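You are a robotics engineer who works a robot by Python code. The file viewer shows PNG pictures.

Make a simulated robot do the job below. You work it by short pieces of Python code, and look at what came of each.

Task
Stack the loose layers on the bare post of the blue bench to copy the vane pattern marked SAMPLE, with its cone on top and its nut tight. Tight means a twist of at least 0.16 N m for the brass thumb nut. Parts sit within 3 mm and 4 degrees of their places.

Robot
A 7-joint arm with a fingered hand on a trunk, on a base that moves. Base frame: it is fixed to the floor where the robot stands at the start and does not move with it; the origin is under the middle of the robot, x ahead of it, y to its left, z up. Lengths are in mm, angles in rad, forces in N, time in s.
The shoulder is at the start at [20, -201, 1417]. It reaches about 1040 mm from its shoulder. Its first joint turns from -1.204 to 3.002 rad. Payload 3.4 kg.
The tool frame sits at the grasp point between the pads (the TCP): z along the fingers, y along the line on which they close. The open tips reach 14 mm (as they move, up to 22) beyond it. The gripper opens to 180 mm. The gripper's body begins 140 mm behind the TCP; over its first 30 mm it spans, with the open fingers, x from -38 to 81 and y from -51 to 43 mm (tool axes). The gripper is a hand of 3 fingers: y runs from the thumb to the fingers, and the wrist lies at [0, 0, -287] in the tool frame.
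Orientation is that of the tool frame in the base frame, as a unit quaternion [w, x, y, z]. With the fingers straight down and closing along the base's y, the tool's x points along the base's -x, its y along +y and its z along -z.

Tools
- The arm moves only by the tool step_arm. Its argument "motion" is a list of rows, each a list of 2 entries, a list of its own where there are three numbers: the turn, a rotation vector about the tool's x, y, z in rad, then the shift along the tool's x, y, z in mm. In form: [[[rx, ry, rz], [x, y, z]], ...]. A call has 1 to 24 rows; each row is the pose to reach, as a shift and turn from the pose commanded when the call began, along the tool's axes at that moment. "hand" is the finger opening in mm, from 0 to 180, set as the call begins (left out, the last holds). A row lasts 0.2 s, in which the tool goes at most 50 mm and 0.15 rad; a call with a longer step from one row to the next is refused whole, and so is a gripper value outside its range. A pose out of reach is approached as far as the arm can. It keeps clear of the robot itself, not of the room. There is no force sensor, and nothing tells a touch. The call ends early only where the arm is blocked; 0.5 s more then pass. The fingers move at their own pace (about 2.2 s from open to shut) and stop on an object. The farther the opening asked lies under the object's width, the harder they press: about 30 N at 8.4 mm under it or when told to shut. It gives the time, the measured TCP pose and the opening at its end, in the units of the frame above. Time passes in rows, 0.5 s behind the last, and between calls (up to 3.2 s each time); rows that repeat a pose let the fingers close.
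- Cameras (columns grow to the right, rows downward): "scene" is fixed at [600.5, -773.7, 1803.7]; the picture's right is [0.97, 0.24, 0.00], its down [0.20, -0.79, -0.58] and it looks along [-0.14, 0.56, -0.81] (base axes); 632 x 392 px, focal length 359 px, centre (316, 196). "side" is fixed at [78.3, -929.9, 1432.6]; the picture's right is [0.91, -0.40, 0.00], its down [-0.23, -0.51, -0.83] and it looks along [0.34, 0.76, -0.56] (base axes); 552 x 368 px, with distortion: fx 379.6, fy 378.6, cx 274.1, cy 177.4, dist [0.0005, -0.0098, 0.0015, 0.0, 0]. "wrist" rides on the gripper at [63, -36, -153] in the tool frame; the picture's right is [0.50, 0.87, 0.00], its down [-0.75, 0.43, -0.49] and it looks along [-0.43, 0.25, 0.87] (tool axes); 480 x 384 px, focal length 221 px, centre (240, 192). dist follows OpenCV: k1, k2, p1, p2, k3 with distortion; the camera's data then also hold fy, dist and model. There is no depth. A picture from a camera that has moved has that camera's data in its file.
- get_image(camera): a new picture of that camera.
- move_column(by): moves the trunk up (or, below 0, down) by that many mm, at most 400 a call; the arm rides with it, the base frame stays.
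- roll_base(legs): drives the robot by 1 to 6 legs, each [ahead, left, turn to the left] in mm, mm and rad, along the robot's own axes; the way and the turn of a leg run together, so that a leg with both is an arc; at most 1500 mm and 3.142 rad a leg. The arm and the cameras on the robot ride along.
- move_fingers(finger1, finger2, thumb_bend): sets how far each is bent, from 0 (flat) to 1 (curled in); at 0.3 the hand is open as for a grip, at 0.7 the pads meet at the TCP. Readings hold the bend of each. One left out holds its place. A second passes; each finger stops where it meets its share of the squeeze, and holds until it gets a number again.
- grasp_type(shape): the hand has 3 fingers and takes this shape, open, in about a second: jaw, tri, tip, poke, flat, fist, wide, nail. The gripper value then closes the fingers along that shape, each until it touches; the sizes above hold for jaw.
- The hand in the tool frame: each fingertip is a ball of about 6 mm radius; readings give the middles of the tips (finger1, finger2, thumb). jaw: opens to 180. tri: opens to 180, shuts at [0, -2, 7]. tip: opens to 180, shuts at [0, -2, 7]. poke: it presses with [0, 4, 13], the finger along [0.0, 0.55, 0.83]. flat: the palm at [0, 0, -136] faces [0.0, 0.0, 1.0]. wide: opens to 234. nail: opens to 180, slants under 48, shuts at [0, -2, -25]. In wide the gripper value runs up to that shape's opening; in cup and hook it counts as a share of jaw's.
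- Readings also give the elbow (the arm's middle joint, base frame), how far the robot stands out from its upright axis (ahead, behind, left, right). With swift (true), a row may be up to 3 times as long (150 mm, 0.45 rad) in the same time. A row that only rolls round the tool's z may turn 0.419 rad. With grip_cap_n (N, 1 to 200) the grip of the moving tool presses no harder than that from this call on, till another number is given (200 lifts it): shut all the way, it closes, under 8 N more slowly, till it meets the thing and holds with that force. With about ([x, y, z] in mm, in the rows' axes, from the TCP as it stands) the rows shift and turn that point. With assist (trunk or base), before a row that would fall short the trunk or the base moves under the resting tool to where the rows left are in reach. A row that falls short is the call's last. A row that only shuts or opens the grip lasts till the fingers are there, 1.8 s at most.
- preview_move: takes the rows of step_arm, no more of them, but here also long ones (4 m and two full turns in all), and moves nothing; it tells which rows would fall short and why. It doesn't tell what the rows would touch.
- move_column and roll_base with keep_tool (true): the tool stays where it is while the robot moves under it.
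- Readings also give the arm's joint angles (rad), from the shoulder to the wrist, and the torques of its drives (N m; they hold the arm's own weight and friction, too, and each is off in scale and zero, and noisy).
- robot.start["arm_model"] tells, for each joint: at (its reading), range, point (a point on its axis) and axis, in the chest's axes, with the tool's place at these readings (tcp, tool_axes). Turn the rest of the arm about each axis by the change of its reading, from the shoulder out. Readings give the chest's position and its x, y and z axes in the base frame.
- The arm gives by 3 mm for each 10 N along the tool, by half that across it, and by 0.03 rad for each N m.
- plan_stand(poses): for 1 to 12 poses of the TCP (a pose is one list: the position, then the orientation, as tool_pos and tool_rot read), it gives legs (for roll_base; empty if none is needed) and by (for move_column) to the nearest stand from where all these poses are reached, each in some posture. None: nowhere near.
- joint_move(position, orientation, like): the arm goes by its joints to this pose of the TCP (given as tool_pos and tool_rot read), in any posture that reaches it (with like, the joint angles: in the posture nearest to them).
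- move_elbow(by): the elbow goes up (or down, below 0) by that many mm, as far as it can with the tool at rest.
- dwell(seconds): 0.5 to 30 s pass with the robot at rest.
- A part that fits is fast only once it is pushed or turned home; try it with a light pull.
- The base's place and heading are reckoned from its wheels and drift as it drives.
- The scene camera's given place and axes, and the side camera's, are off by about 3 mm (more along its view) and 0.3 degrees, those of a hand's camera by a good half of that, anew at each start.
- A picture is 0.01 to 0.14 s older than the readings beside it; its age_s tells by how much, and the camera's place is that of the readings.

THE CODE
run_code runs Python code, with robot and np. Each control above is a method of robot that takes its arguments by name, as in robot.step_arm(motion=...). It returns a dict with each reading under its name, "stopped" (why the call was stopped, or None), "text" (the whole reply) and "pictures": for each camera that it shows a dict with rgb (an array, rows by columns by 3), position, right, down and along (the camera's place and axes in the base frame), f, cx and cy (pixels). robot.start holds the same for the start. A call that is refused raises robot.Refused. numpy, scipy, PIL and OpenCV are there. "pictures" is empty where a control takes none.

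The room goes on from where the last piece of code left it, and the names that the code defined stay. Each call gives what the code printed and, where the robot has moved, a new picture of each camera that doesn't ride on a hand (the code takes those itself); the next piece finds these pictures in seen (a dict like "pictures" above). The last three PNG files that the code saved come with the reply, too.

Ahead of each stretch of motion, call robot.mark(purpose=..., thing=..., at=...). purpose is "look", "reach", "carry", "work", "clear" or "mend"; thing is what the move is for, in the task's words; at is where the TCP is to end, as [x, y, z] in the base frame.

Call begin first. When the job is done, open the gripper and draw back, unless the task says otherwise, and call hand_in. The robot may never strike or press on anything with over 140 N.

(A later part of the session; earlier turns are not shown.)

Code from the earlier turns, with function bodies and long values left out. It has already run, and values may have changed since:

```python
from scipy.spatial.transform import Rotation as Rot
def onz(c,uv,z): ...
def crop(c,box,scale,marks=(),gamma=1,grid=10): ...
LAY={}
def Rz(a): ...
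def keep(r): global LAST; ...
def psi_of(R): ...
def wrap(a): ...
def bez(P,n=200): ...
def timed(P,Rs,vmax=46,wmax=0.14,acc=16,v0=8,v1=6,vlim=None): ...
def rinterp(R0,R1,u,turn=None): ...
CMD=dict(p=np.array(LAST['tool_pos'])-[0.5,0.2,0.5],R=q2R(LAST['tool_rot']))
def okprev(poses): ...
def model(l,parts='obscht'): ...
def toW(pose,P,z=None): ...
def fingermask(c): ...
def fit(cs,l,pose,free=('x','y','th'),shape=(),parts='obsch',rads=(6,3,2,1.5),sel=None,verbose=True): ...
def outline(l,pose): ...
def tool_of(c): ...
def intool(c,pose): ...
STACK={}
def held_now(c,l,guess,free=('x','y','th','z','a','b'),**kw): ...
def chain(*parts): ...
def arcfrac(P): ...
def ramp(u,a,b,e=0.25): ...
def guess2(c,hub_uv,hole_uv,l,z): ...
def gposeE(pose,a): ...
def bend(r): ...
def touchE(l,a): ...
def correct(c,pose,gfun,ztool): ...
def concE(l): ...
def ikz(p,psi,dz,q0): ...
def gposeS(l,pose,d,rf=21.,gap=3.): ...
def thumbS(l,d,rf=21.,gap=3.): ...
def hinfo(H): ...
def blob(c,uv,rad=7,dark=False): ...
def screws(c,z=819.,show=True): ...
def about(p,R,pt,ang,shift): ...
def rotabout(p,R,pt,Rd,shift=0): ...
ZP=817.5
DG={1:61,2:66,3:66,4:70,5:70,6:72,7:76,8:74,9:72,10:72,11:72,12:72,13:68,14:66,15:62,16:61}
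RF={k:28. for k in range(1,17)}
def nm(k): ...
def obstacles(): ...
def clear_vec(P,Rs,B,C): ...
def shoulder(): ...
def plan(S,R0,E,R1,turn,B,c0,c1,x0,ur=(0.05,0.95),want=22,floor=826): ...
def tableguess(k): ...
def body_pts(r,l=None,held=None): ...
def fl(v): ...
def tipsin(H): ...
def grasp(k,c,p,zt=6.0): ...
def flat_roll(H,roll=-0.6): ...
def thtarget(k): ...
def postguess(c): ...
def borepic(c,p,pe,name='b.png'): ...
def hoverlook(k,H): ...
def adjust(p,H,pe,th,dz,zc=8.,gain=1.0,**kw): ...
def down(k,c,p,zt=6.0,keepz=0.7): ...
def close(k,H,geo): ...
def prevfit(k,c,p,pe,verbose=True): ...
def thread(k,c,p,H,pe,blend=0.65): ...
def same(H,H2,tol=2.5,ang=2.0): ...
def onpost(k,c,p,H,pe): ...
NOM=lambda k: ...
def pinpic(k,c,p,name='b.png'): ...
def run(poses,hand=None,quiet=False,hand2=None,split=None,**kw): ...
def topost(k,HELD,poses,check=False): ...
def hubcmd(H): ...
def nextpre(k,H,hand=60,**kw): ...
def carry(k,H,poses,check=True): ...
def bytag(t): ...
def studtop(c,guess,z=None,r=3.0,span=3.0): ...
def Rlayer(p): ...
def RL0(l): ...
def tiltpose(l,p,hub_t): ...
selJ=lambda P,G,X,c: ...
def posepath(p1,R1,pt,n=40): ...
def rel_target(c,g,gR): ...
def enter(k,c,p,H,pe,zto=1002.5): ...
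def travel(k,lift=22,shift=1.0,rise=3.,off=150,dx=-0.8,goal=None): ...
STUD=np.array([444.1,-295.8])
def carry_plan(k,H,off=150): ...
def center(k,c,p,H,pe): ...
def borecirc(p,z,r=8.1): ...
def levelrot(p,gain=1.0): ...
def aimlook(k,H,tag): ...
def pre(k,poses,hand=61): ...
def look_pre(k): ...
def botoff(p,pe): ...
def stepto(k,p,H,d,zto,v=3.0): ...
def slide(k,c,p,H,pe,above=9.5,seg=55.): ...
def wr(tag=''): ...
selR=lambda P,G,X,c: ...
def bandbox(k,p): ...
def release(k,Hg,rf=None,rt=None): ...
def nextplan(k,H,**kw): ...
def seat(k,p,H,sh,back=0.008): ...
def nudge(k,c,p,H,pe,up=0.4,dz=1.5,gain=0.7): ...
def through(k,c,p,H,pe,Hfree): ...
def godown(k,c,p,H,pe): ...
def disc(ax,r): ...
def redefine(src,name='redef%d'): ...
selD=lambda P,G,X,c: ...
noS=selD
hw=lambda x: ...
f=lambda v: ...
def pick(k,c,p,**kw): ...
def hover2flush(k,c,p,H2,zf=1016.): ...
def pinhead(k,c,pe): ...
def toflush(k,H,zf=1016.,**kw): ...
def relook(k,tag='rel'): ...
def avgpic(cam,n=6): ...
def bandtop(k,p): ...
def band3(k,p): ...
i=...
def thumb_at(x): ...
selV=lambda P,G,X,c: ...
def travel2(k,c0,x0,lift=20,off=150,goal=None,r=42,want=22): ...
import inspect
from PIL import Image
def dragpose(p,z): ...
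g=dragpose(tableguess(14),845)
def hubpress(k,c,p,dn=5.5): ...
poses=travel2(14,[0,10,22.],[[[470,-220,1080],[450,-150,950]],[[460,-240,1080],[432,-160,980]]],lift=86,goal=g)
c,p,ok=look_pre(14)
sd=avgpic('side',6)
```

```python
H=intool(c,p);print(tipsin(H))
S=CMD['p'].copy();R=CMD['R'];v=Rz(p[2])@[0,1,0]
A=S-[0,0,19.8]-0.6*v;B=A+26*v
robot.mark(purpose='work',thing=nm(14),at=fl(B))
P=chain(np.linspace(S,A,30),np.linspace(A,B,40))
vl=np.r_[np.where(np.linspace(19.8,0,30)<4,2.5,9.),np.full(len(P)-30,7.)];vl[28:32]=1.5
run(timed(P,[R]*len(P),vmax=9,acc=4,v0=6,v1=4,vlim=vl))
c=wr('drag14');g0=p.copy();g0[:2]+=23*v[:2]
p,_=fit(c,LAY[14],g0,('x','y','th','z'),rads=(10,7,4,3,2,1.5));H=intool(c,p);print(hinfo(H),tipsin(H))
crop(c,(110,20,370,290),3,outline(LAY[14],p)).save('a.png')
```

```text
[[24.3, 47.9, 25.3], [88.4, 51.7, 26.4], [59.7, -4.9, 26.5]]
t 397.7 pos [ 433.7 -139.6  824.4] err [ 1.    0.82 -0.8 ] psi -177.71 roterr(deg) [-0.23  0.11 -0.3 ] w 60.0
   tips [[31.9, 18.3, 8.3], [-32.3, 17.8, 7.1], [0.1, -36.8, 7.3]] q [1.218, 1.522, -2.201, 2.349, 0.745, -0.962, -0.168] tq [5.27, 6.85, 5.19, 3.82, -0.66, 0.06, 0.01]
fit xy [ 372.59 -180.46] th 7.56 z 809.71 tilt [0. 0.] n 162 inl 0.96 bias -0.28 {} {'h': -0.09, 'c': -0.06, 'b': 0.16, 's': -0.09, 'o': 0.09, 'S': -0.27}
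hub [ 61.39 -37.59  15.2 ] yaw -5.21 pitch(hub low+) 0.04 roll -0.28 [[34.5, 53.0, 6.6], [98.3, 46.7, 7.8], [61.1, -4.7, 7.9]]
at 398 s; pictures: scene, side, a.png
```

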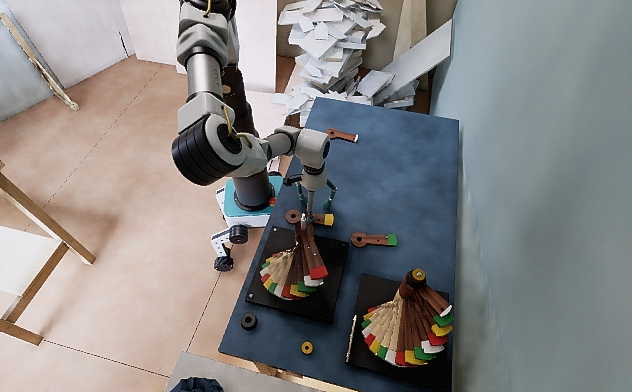

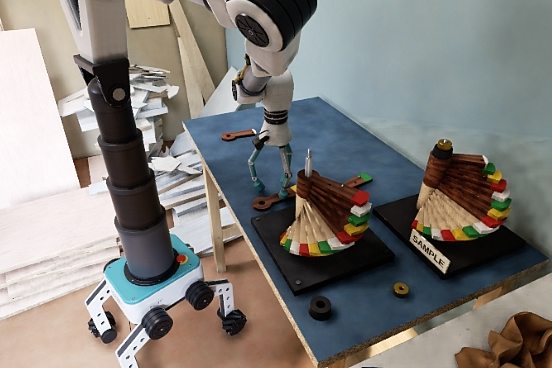

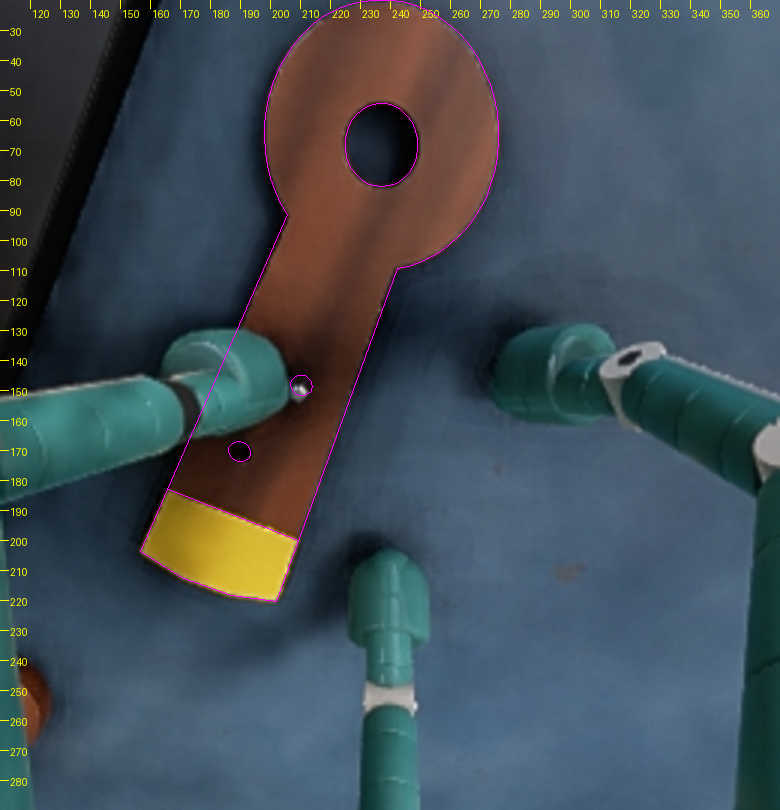

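```python
LAY[14]['pose']=p.copy()
g,gR=gposeS(LAY[14],p,DG[14],RF[14]);g[2]=839;g[:2]-=0.7*(tool_of(c)[0]-CMD['p'])[:2]
S=CMD['p'].copy()
robot.mark(purpose='reach',thing=nm(14),at=fl([*g[:2],815.5]))
P=bez([S,S+[0,0,16],[*(0.3*S+0.7*g)[:2],844],g],50)
run(timed(P,rinterp(CMD['R'],gR,ramp(arcfrac(P),0.15,1.0,0.15)),vmax=14,wmax=0.07,acc=6,v0=5,v1=5))
c,p,ok=look_pre(14)
if ok:
    HELD=pick(14,c,p,zt=6.6)
```

```text
t 399.2 pos [ 443.6 -162.6  838.6] err [-0.1   0.33 -0.4 ] psi -168.29 roterr(deg) [-0.14  0.22 -0.2 ] w 59.9
   tips [[31.9, 18.3, 8.3], [-32.3, 17.8, 7.1], [0.1, -36.8, 7.3]] q [1.241, 1.587, -2.157, 2.342, 0.834, -0.969, -0.45] tq [4.74, 6.76, 6.0, 2.85, -0.76, -0.11, 0.01]
fit xy [ 373.53 -178.57] th 7.58 z 808.71 tilt [0. 0.] n 173 inl 0.96 bias -0.30 {'w0': 12.005, 'k': 0.08, 'L': 131.962, 'rh': 83.982, 'ah': -3.481} {'h': -0.17, 'c': -0.01, 'b': 0.12, 's': -0.01, 'o': 0.03, 'S': 0.02}
pre ok True hub [72.83 -3.02 29.07] yaw 4.15 pitch(hub low+) 0.21 roll -0.12 [ 0.62  2.2  -1.5 ] pin below 84.0
free 7.086295756227443
fit xy [ 373.41 -179.44] th 7.59 z 810.12 tilt [0. 0.] n 170 inl 0.98 bias -0.42 {} {'h': -0.21, 'c': -0.02, 'b': 0.09, 's': 0.01, 'o': 0.01, 'S': 0.02}
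low hub [74.2  -2.82  6.58] yaw 4.65 pitch(hub low+) 0.26 roll -0.11 [[40.4, 24.5, -1.9], [104.5, 29.2, -1.0], [76.6, -27.9, -1.0]] err [ 0.62  2.2  -1.5 ] -> [ 1.59  0.58 -0.  ]
t 401.3 pos [ 445.3 -161.6  814.2] err [ 1.54 -0.08 -2.16] psi -167.83 roterr(deg) [-0.25  0.2  -0.19] w 39.2
   tips [[31.6, 22.7, 8.4], [-31.9, 24.6, 8.1], [0.3, -20.5, 6.7]] q [1.203, 1.539, -2.175, 2.29, 0.792, -0.915, -0.419] tq [5.23, 6.79, 5.43, 3.28, -0.41, 0.22, -0.09]
fit xy [ 371.49 -170.15] th 8.02 z 810.57 tilt [-0.48  0.  ] n 153 inl 0.96 bias -0.48 {} {'h': -0.24, 'c': -0.02, 'b': 0.08, 's': 0.01, 'o': 0.02, 'S': 0.02}
grip hub [73.84  6.84  6.24] yaw 4.18 pitch(hub low+) 0.20 roll 0.42 [[41.0, 18.9, -2.2], [104.2, 25.4, -2.0], [75.3, -21.9, -0.9]]
fit xy [ 370.76 -168.58] th 8.30 z 830.02 tilt [-2.5  -0.38] n 103 inl 0.99 bias -0.47 {} {'h': -0.33, 'c': -0.03, 'b': 0.08, 'o': -0.01, 's': 0.01}
lift hub [73.98  7.51  6.88] yaw 3.95 pitch(hub low+) 0.65 roll 2.40 [[40.1, 19.3, -1.1], [105.1, 23.8, -0.4], [75.9, -20.9, -2.2]] elbow [290.6, -402.0, 1348.6]
at 402 s; pictures: scene, side, a.png
```

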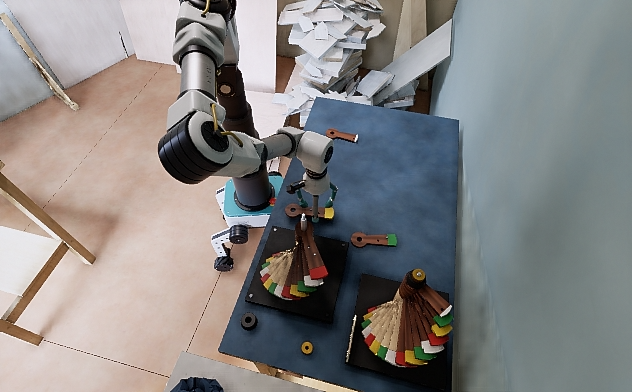

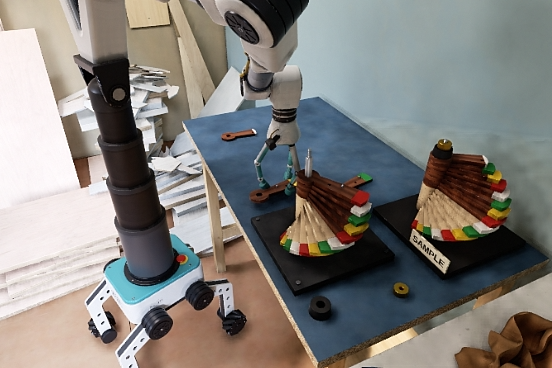

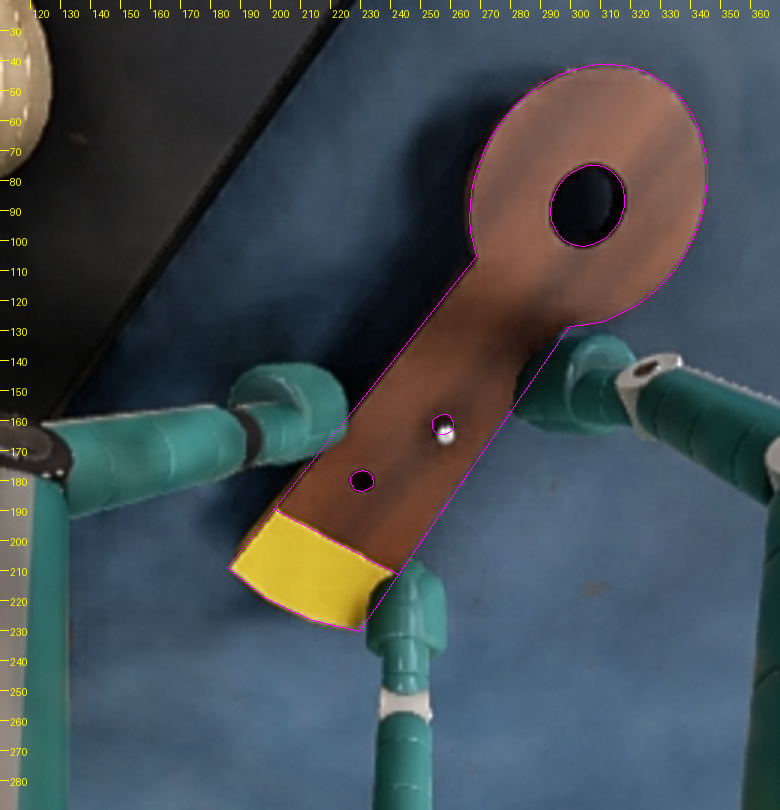

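```python
STACK[13][3]=948.8
src=inspect.getsource(carry_plan).replace("[[600,0,1000],[480,-380,1100]]]","[[600,0,1000],[480,-380,1100]],[[S[0],S[1],1000],[480,-280,1100]]]")
redefine(src)
poses=carry_plan(14,HELD);B_=body_pts(38,LAY[14],HELD)
for q,Q in poses: print(np.round(q),round(np.degrees(psi_of(Q)),1),np.round(q+Q@HELD[0]),np.round(clear_vec(q[None],Q[None],B_,obstacles())[0],1))
print(okprev(poses))
```

```text
turn -60.5550716281839
len 339 pen 0.1 minclear 19.4 zmax 1060
[ 445. -163.  852.] -167.6 [ 371. -171.  846.] [14.2]
[ 453. -169.  876.] -169.3 [ 379. -176.  869.] [30.6]
[ 464. -180.  903.] -175.5 [ 390. -179.  897.] [24.]
[ 477. -194.  931.] 176.8 [ 404. -182.  925.] [21.5]
[ 489. -210.  959.] 169.0 [ 417. -188.  953.] [21.1]
[ 498. -228.  986.] 161.2 [ 430. -197.  980.] [22.7]
[ 504. -249. 1013.] 153.5 [ 441. -209. 1006.] [21.4]
[ 505. -274. 1036.] 145.7 [ 448. -226. 1029.] [23.7]
[ 502. -302. 1053.] 138.2 [ 452. -246. 1047.] [20.4]
[ 495. -330. 1060.] 132.8 [ 451. -271. 1054.] [22.3]
[ 489. -351. 1056.] 131.8 [ 446. -291. 1050.] [17.7]
[ 488. -356. 1046.] 131.8 [ 444. -296. 1040.] [8.]
True
at 402 s; pictures: scene, side
```

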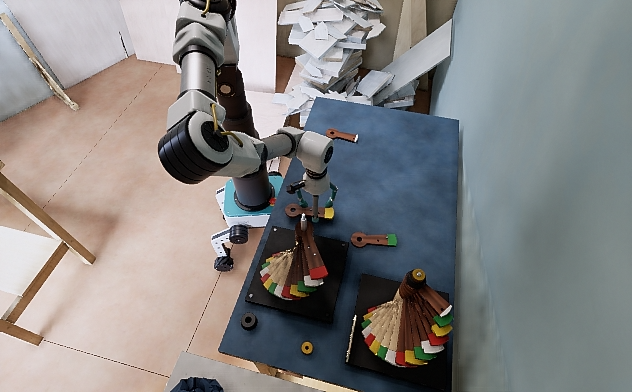

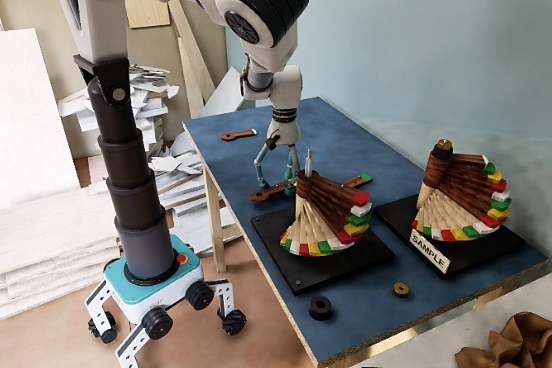

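```python
c,p,H,pe=toflush(14,HELD)
ch=bytag('hover14');q=STACK[13].copy();q[:2]=studtop(ch,STUD,span=3.0)[0];print(q[:2])
crop(ch,(160,50,310,200),6,outline(LAY[13],q),gamma=0.7).save('b.png')
```

```text
turn -60.5550716281839
len 339 pen 0.1 minclear 19.4 zmax 1060
12
elbow [120.2, -428.3, 1382.6] q [1.491, 2.059, -1.625, 2.204, 1.534, -1.417, -0.257]
hover hub [73.88  7.31  7.02] yaw 3.96 pitch(hub low+) 0.87 roll 0.32 tilt [ 1.46 -0.33] err [-0.93  0.44 -0.33] hub->stud [0.87 0.18] z 1039.5
adjust [0.39 0.65] -0.13 -23.5
flush hub [73.7   7.38  6.7 ] yaw 3.88 pitch(hub low+) 0.51 roll 1.72 z 1015.8 tilt [ 0.06 -0.13] r 2.71 bot->stud [1.54 1.4 ] e [-1.97 -0.96] hubcmd [ 444.88 -295.75]
[ 442.73 -298.65]
at 407 s; pictures: scene, side, c.png, a.png, b.png
```

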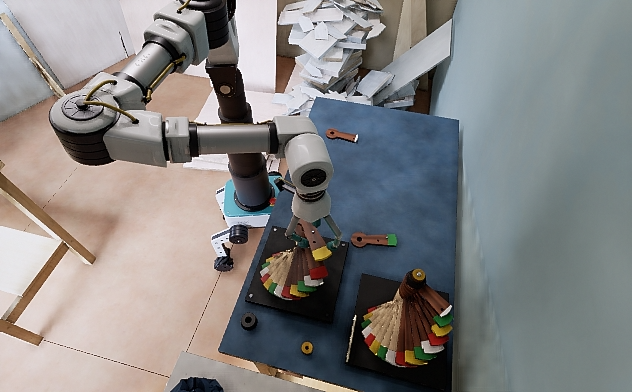

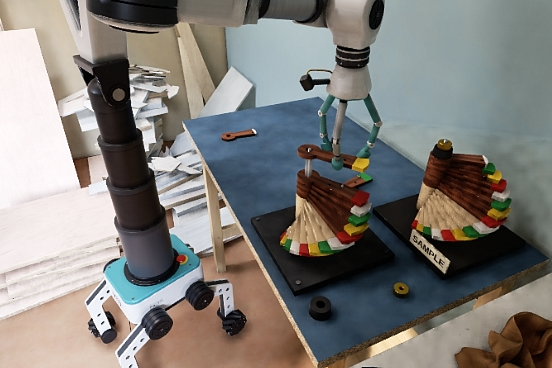

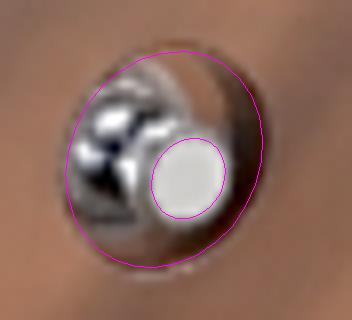

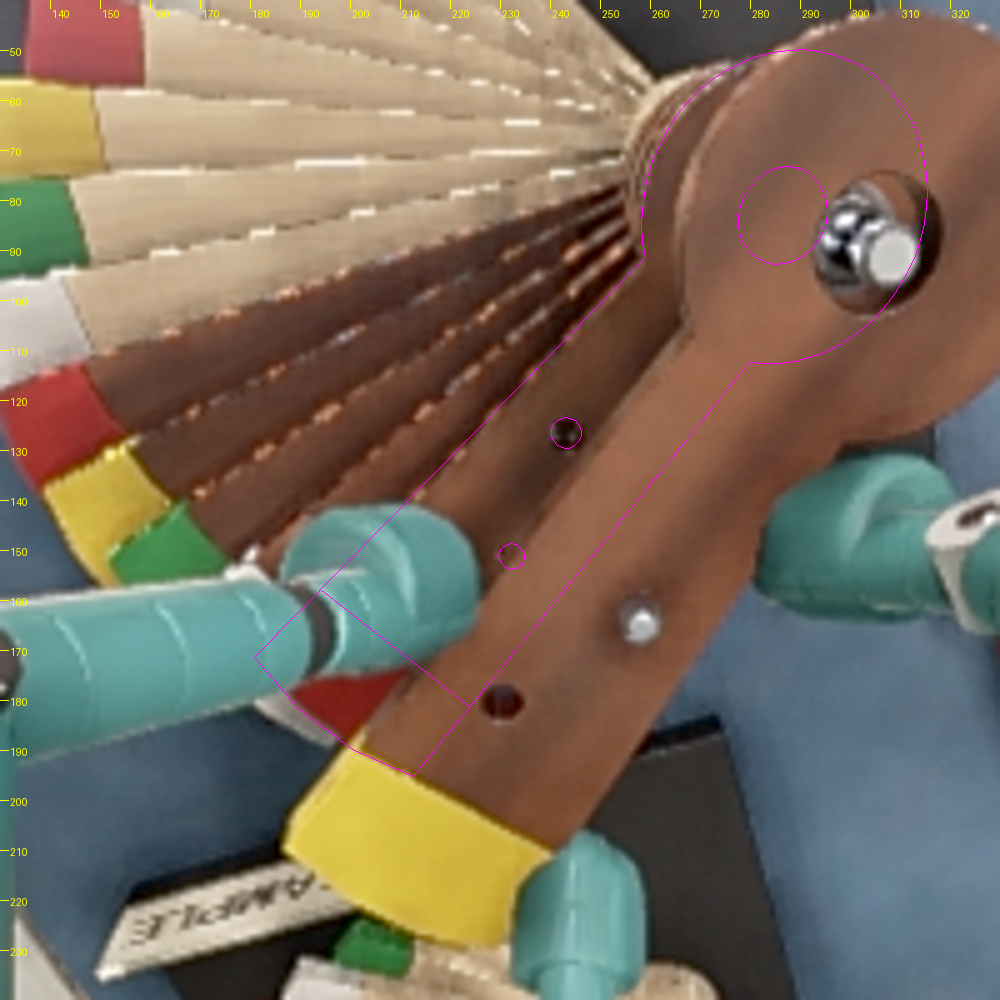

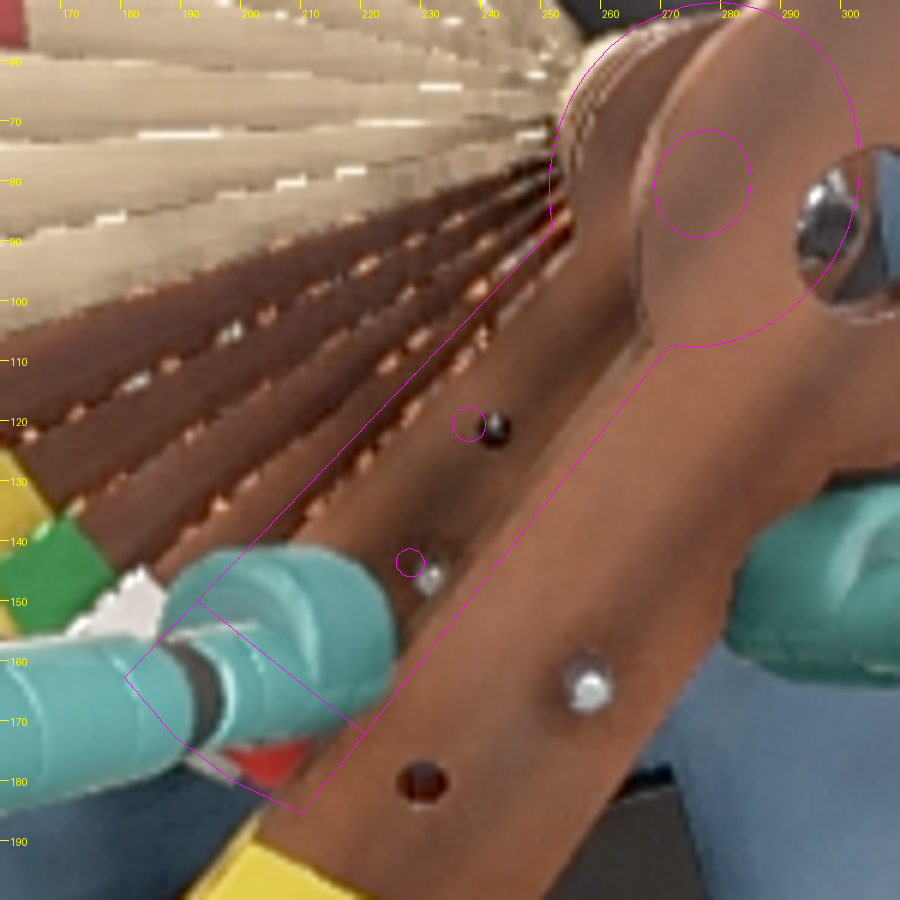

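```python
c,p,H,sh=godown(14,c,p,H,pe)
crop(c,(110,20,370,290),3,outline(LAY[14],p)+outline(LAY[13],STACK[13])[:1]).save('a.png');pinpic(14,c,p)
```

```text
cent hub [73.7   7.15  6.53] yaw 3.74 pitch(hub low+) 0.38 roll 1.08 z 1007.9 tilt [ 0.66 -0.  ] r 2.89 bot->stud [-0.21  0.71] e [-1.26 -1.21] hubcmd [ 445.71 -295.  ]
probe hub [73.69  7.2   6.67] yaw 3.80 pitch(hub low+) 0.44 roll 1.29 z 1000.9 tilt [ 0.41 -0.06] r 3.06 bot->stud [-0.33 -0.05] e [-0.92 -0.75] hubcmd [ 445.64 -294.58]
slide z 986.0 hub [73.56  6.84  6.21] yaw 3.52 pitch(hub low+) 0.05 roll -0.08 D [-0.12 -0.35 -0.46] tilt [1.83 0.44] hubcmd [ 445.24 -294.94] dth -0.03
slide z 967.3 hub [73.68  7.04  6.67] yaw 3.61 pitch(hub low+) 0.37 roll 1.67 D [0.11 0.19 0.46] tilt [0.2  0.12] hubcmd [ 445.04 -295.11] dth 0.06
at 411 s; pictures: scene, side, c.png, a.png, b.png
```

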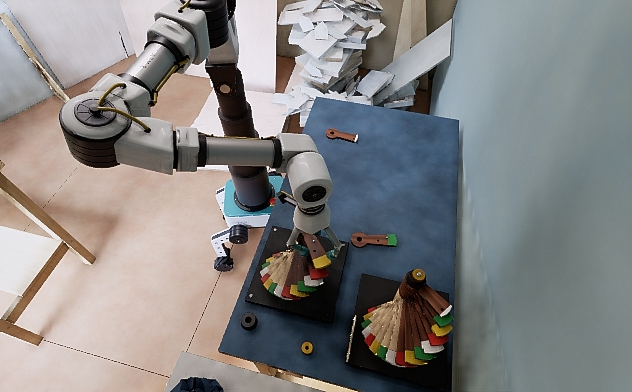

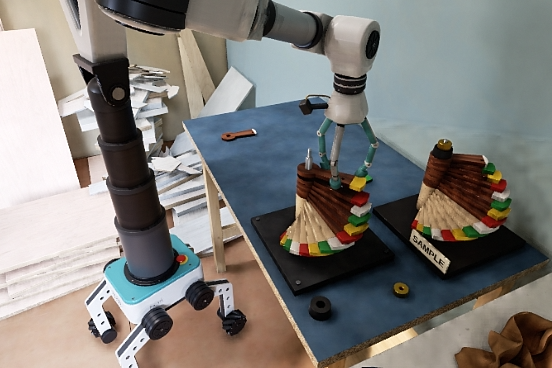

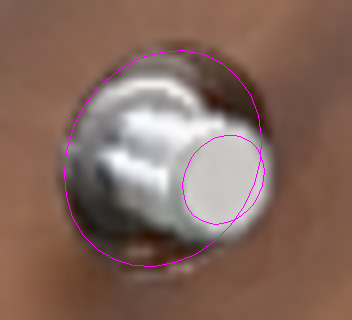

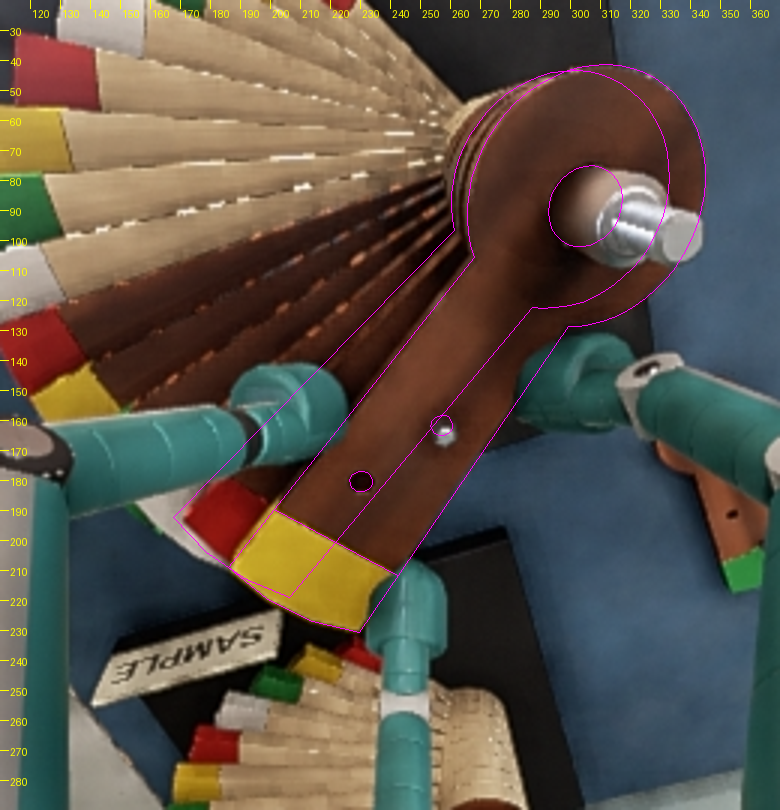

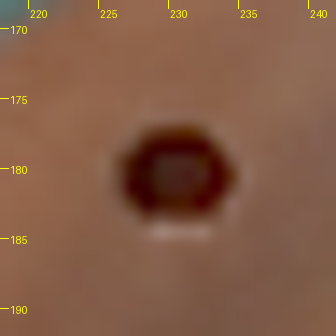

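```python
c,p,H=seat(14,p,H,sh,back=0.012,rg=0.8)
sd=avgpic('side',6);crop(sd,(285,140,385,235),10,[],gamma=0.7).save('c.png')
```

```text
seat dz 9.2 extra 0.2 th -52.22 -> -52.16 -> -52.00 pitch 0.12 -> 2.38
roll 0.20 -> 3.20
seat hub [73.3   6.79  5.9 ] yaw 3.09 pitch(hub low+) 0.59 roll 2.56 D [-0.37 -0.24 -0.77] tilt [2.27 1.72] z-want 2.32 nom-th -0.39 [[32.6, 23.9, 8.3], [-32.5, 24.0, 7.1], [-0.3, -18.6, 7.3]]
at 412 s; pictures: scene, side, b.png, a.png, c.png
```

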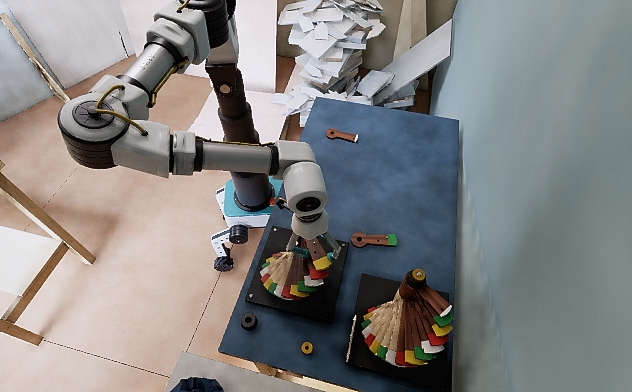

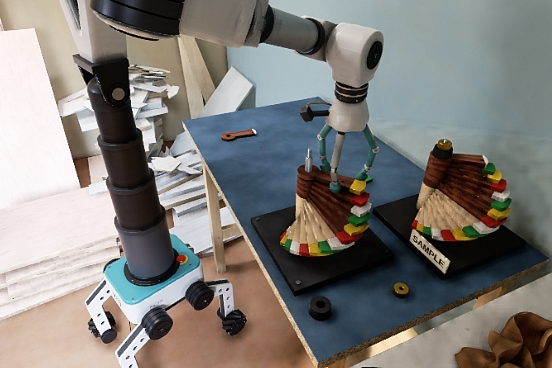

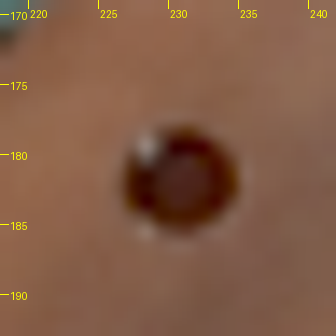

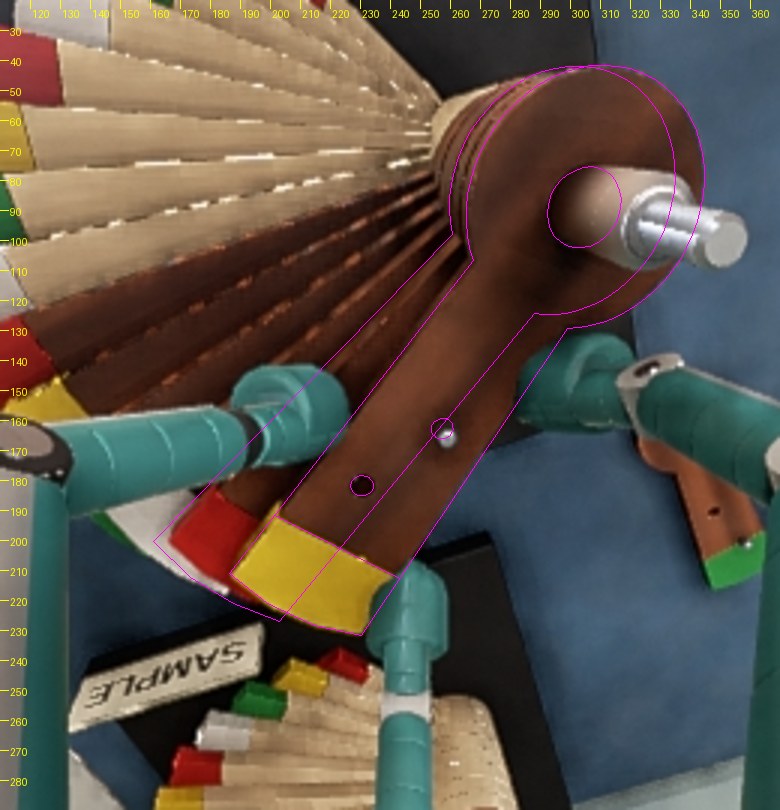

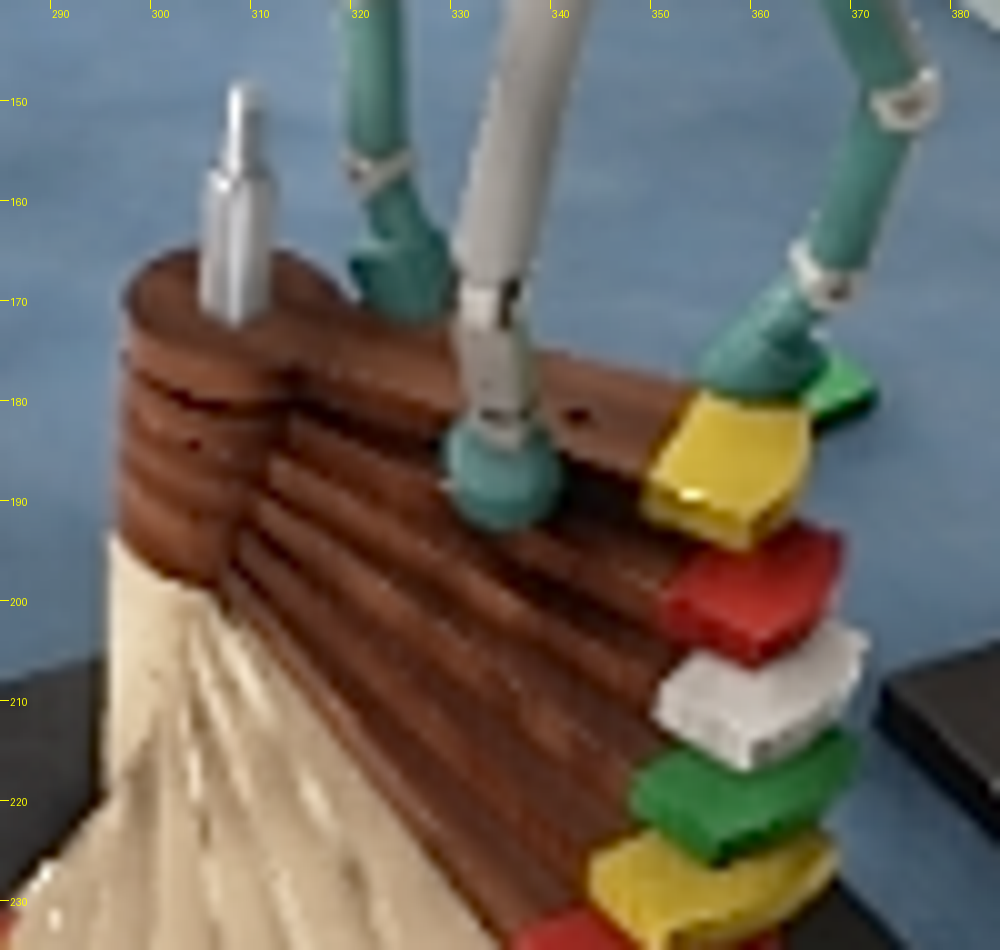

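```python
robot.mark(purpose='work',thing=nm(14),at=fl(CMD['p']-[0,0,2.2]))
tq0=np.array(LAST['joint torques']);hubC=hubcmd(H);axx=Rz(p[2])@[1,0,0]
Q=Rot.from_rotvec(axx*np.radians(1.0)).as_matrix()@CMD['R']
run([(hubC-[0,0,2.3]-Q@H[0],Q)])
c=wr('seat14b');p,H2,_=held_now(c,LAY[14],H,sel=noS,verbose=False);print('seat',hinfo(H2),'D',H2[0]-H[0],'tilt',np.degrees(p[4:]),'z-want %.2f'%(p[3]-ZP-140),'nom-th %.2f'%np.degrees(wrap(NOM(14)-p[2])),np.array(LAST['joint torques'])-tq0)
H=H2;pinpic(14,c,p)
sd=avgpic('side',6);crop(sd,(285,140,385,235),10,[],gamma=0.7).save('c.png')
```

```text
t 412.6 pos [ 488.  -354.6  960.6] err [-0.63  0.52  1.02] psi 131.6 roterr(deg) [-0.32  0.06 -0.21] w 38.5
   tips [[32.6, 23.9, 8.3], [-32.4, 26.2, 7.9], [-0.3, -18.6, 7.3]] q [1.485, 2.03, -1.864, 2.119, 1.471, -1.15, -0.307] tq [-1.16, 1.72, 7.19, 0.1, -0.43, 0.2, -0.06]
seat hub [73.11  6.99  4.13] yaw 2.84 pitch(hub low+) 0.64 roll 4.81 D [-0.19  0.2  -1.77] tilt [0.87 1.94] z-want 2.25 nom-th -0.76 [-0.25 -0.65  0.2  -0.53 -0.31  0.15  0.01]
at 413 s; pictures: scene, side, b.png, c.png
```

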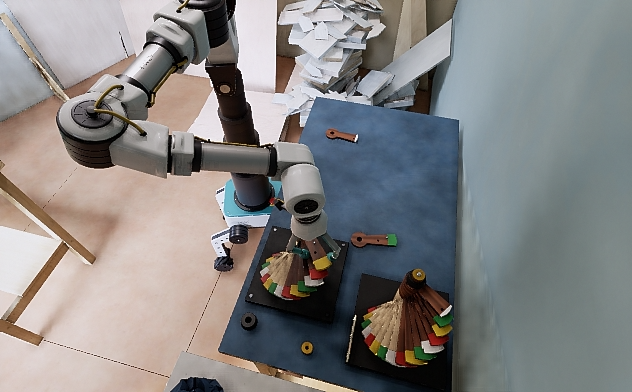

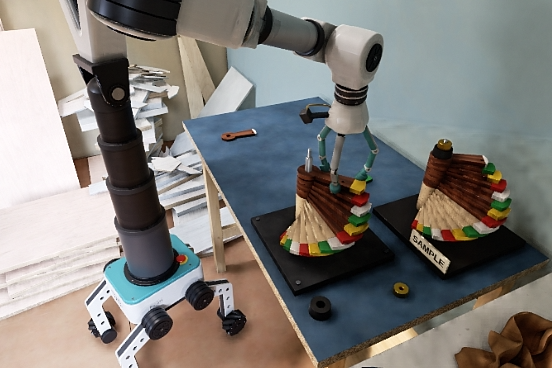

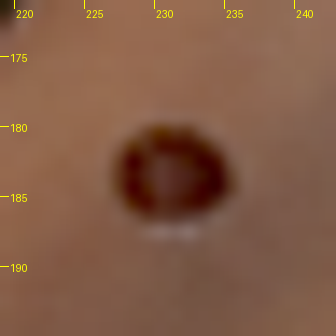

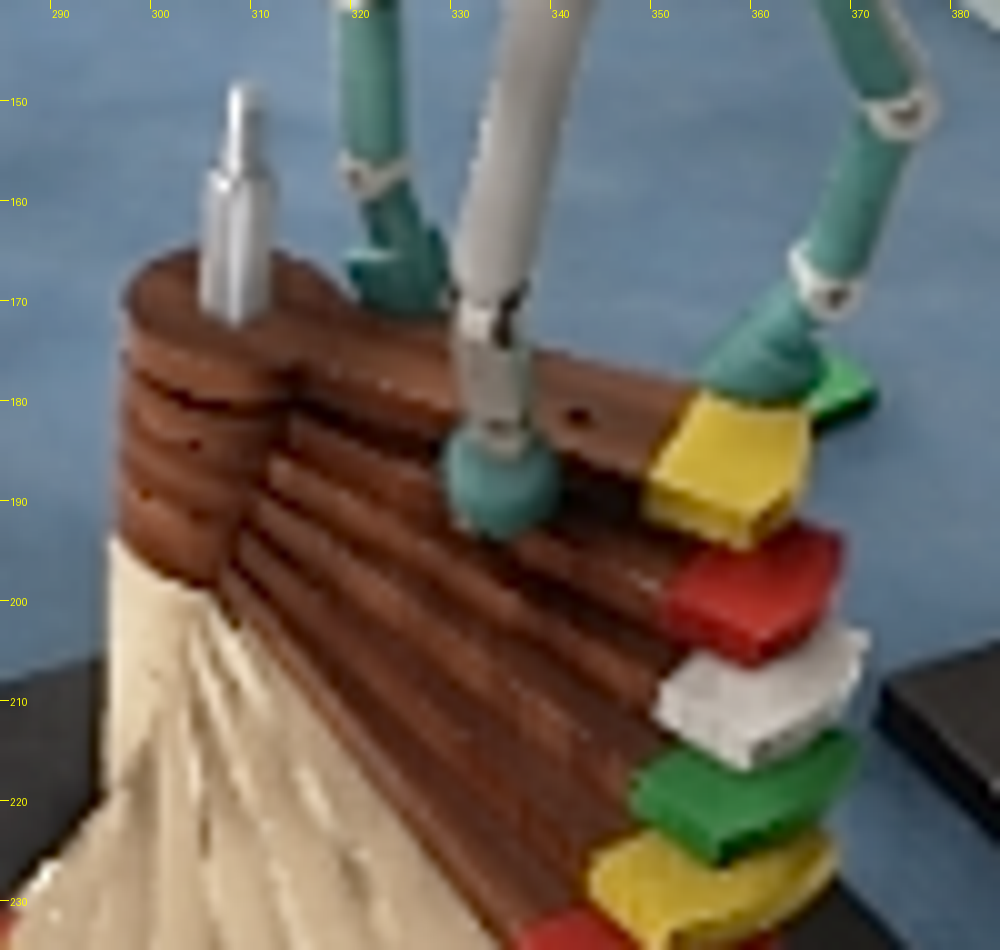

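```python
def twist(k,H,p,ang,dz,tag):
    tq0=np.array(LAST['joint torques']);hubC=hubcmd(H)
    run([about(CMD['p'],CMD['R'],hubC,np.radians(ang)*u,np.array([0,0,-dz*v])) for u,v in ((0.6,0.0),(1,0.3),(1,1))],quiet=True)
    c=wr(tag);p,H2,_=held_now(c,LAY[k],H,sel=noS,verbose=False);print('seat',hinfo(H2),'D',H2[0]-H[0],'tilt',np.degrees(p[4:]),'z-want %.2f'%(p[3]-ZP-10*k),'nom-th %.2f'%np.degrees(wrap(NOM(k)-p[2])),np.array(LAST['joint torques'])-tq0,LAST['fingertips'])
    pinpic(k,c,p)
    sd=avgpic('side',6);crop(sd,(285,140,385,235),10,[],gamma=0.7).save('c.png')
    return c,p,H2
c,p,H=twist(14,H,p,-1.3,1.5,'seat14c')
```

```text
seat hub [73.18  6.64  3.34] yaw 2.01 pitch(hub low+) 0.54 roll 5.25 D [ 0.07 -0.35 -0.79] tilt [0.76 1.87] z-want 1.64 nom-th -0.56 [-1.81  1.24 -0.74 -0.07  0.01 -0.2   0.12] [[32.6, 23.9, 8.1], [-32.8, 27.2, 8.8], [0.2, -18.6, 6.3]]
at 414 s; pictures: scene, side, b.png, c.png
```

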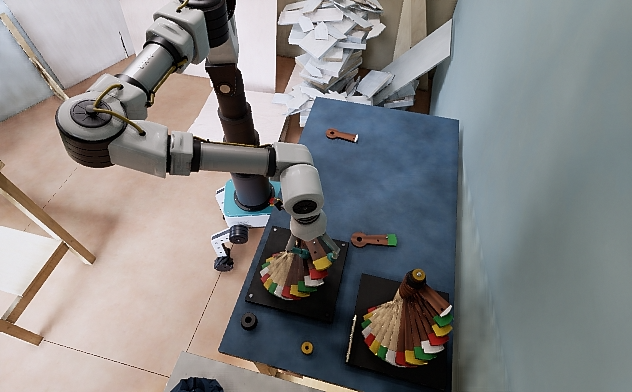

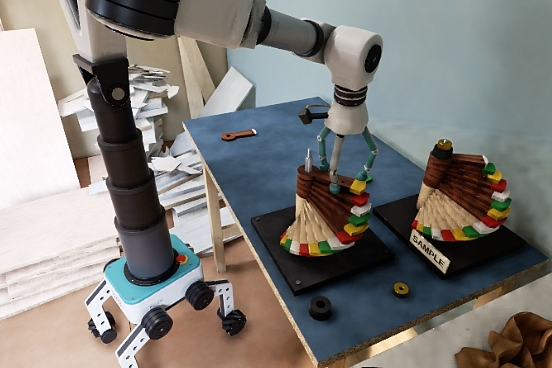

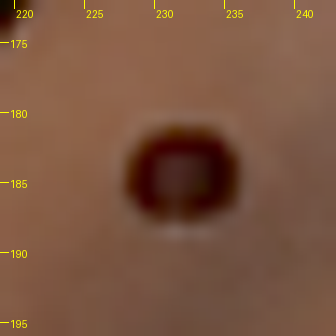

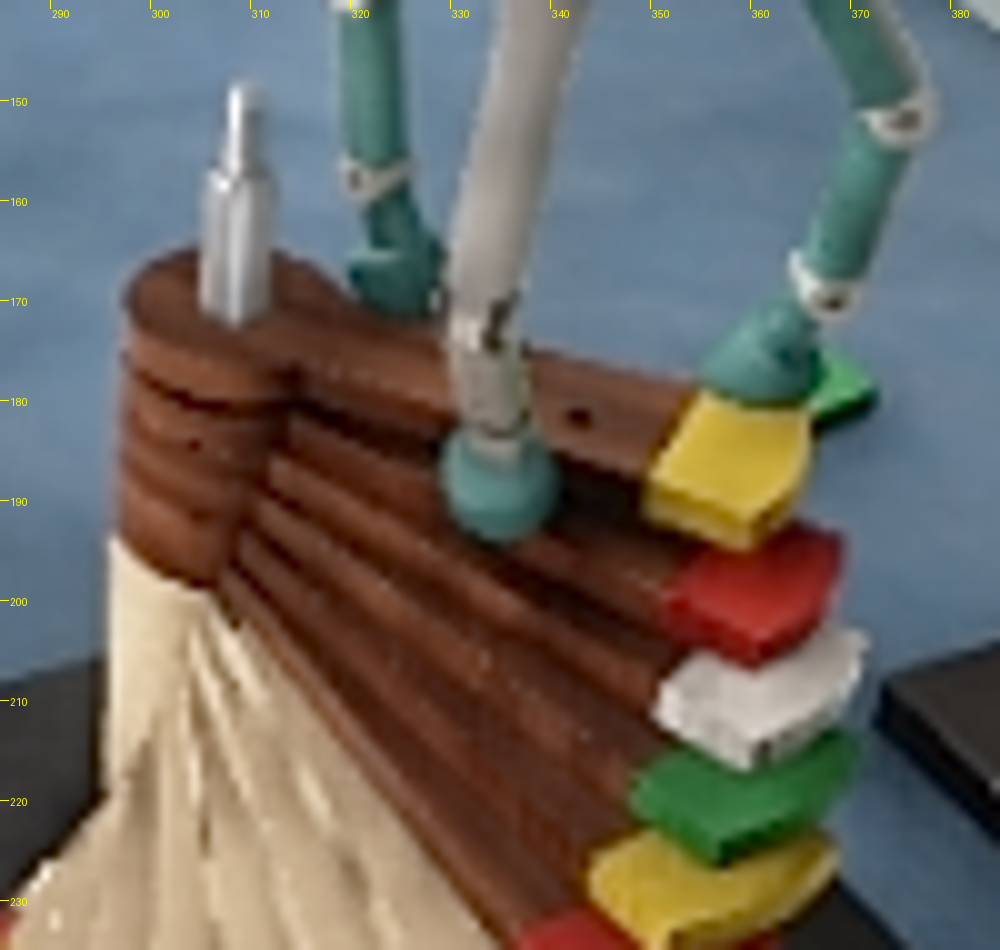

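```python
cw=avgpic('wrist',10);cw['position']=c['position']
ims=[]
for cc,pp in ((bytag('slide14_1'),None),(bytag('seat14'),None),(bytag('seat14b'),None),(cw,None)):
    ims.append(crop(cc,(222,173,242,193),20,[],gamma=0.45,grid=5))
im=Image.new('RGB',(800,800))
for i,x in enumerate(ims): im.paste(x,((i%2)*400,(i//2)*400))
im.save('a.png')
q=STACK[13].copy();q[:2]=p[:2]
crop(cw,(140,160,260,245),9,outline(LAY[13],q)+outline(LAY[14],p),gamma=0.7).save('b.png')
crop(cw,(140,160,260,245),9,[],gamma=0.7).save('c.png')
print(p[:2],p[3],np.degrees(p[[2,4,5]]));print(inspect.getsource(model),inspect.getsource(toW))
```

```text
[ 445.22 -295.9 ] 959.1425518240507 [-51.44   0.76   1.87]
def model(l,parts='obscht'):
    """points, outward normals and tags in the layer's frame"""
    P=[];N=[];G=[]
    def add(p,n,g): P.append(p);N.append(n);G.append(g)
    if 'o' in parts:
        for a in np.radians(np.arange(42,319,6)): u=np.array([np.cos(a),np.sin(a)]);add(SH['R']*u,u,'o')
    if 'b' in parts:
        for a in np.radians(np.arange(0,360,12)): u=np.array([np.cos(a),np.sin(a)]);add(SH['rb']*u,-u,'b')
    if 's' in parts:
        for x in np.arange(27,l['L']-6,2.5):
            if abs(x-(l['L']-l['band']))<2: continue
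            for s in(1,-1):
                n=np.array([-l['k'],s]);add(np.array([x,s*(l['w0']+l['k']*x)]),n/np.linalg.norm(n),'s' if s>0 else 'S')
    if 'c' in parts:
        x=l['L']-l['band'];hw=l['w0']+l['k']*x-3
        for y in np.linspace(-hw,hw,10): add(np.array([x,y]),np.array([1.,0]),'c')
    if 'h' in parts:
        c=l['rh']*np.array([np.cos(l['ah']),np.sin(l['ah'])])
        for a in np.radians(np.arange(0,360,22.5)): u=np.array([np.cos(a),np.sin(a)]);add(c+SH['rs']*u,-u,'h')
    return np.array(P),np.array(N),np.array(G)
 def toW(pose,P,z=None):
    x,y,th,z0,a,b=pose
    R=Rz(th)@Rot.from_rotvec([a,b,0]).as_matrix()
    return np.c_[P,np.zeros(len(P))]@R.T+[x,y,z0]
at 414 s; pictures: a.png, b.png, c.png
```

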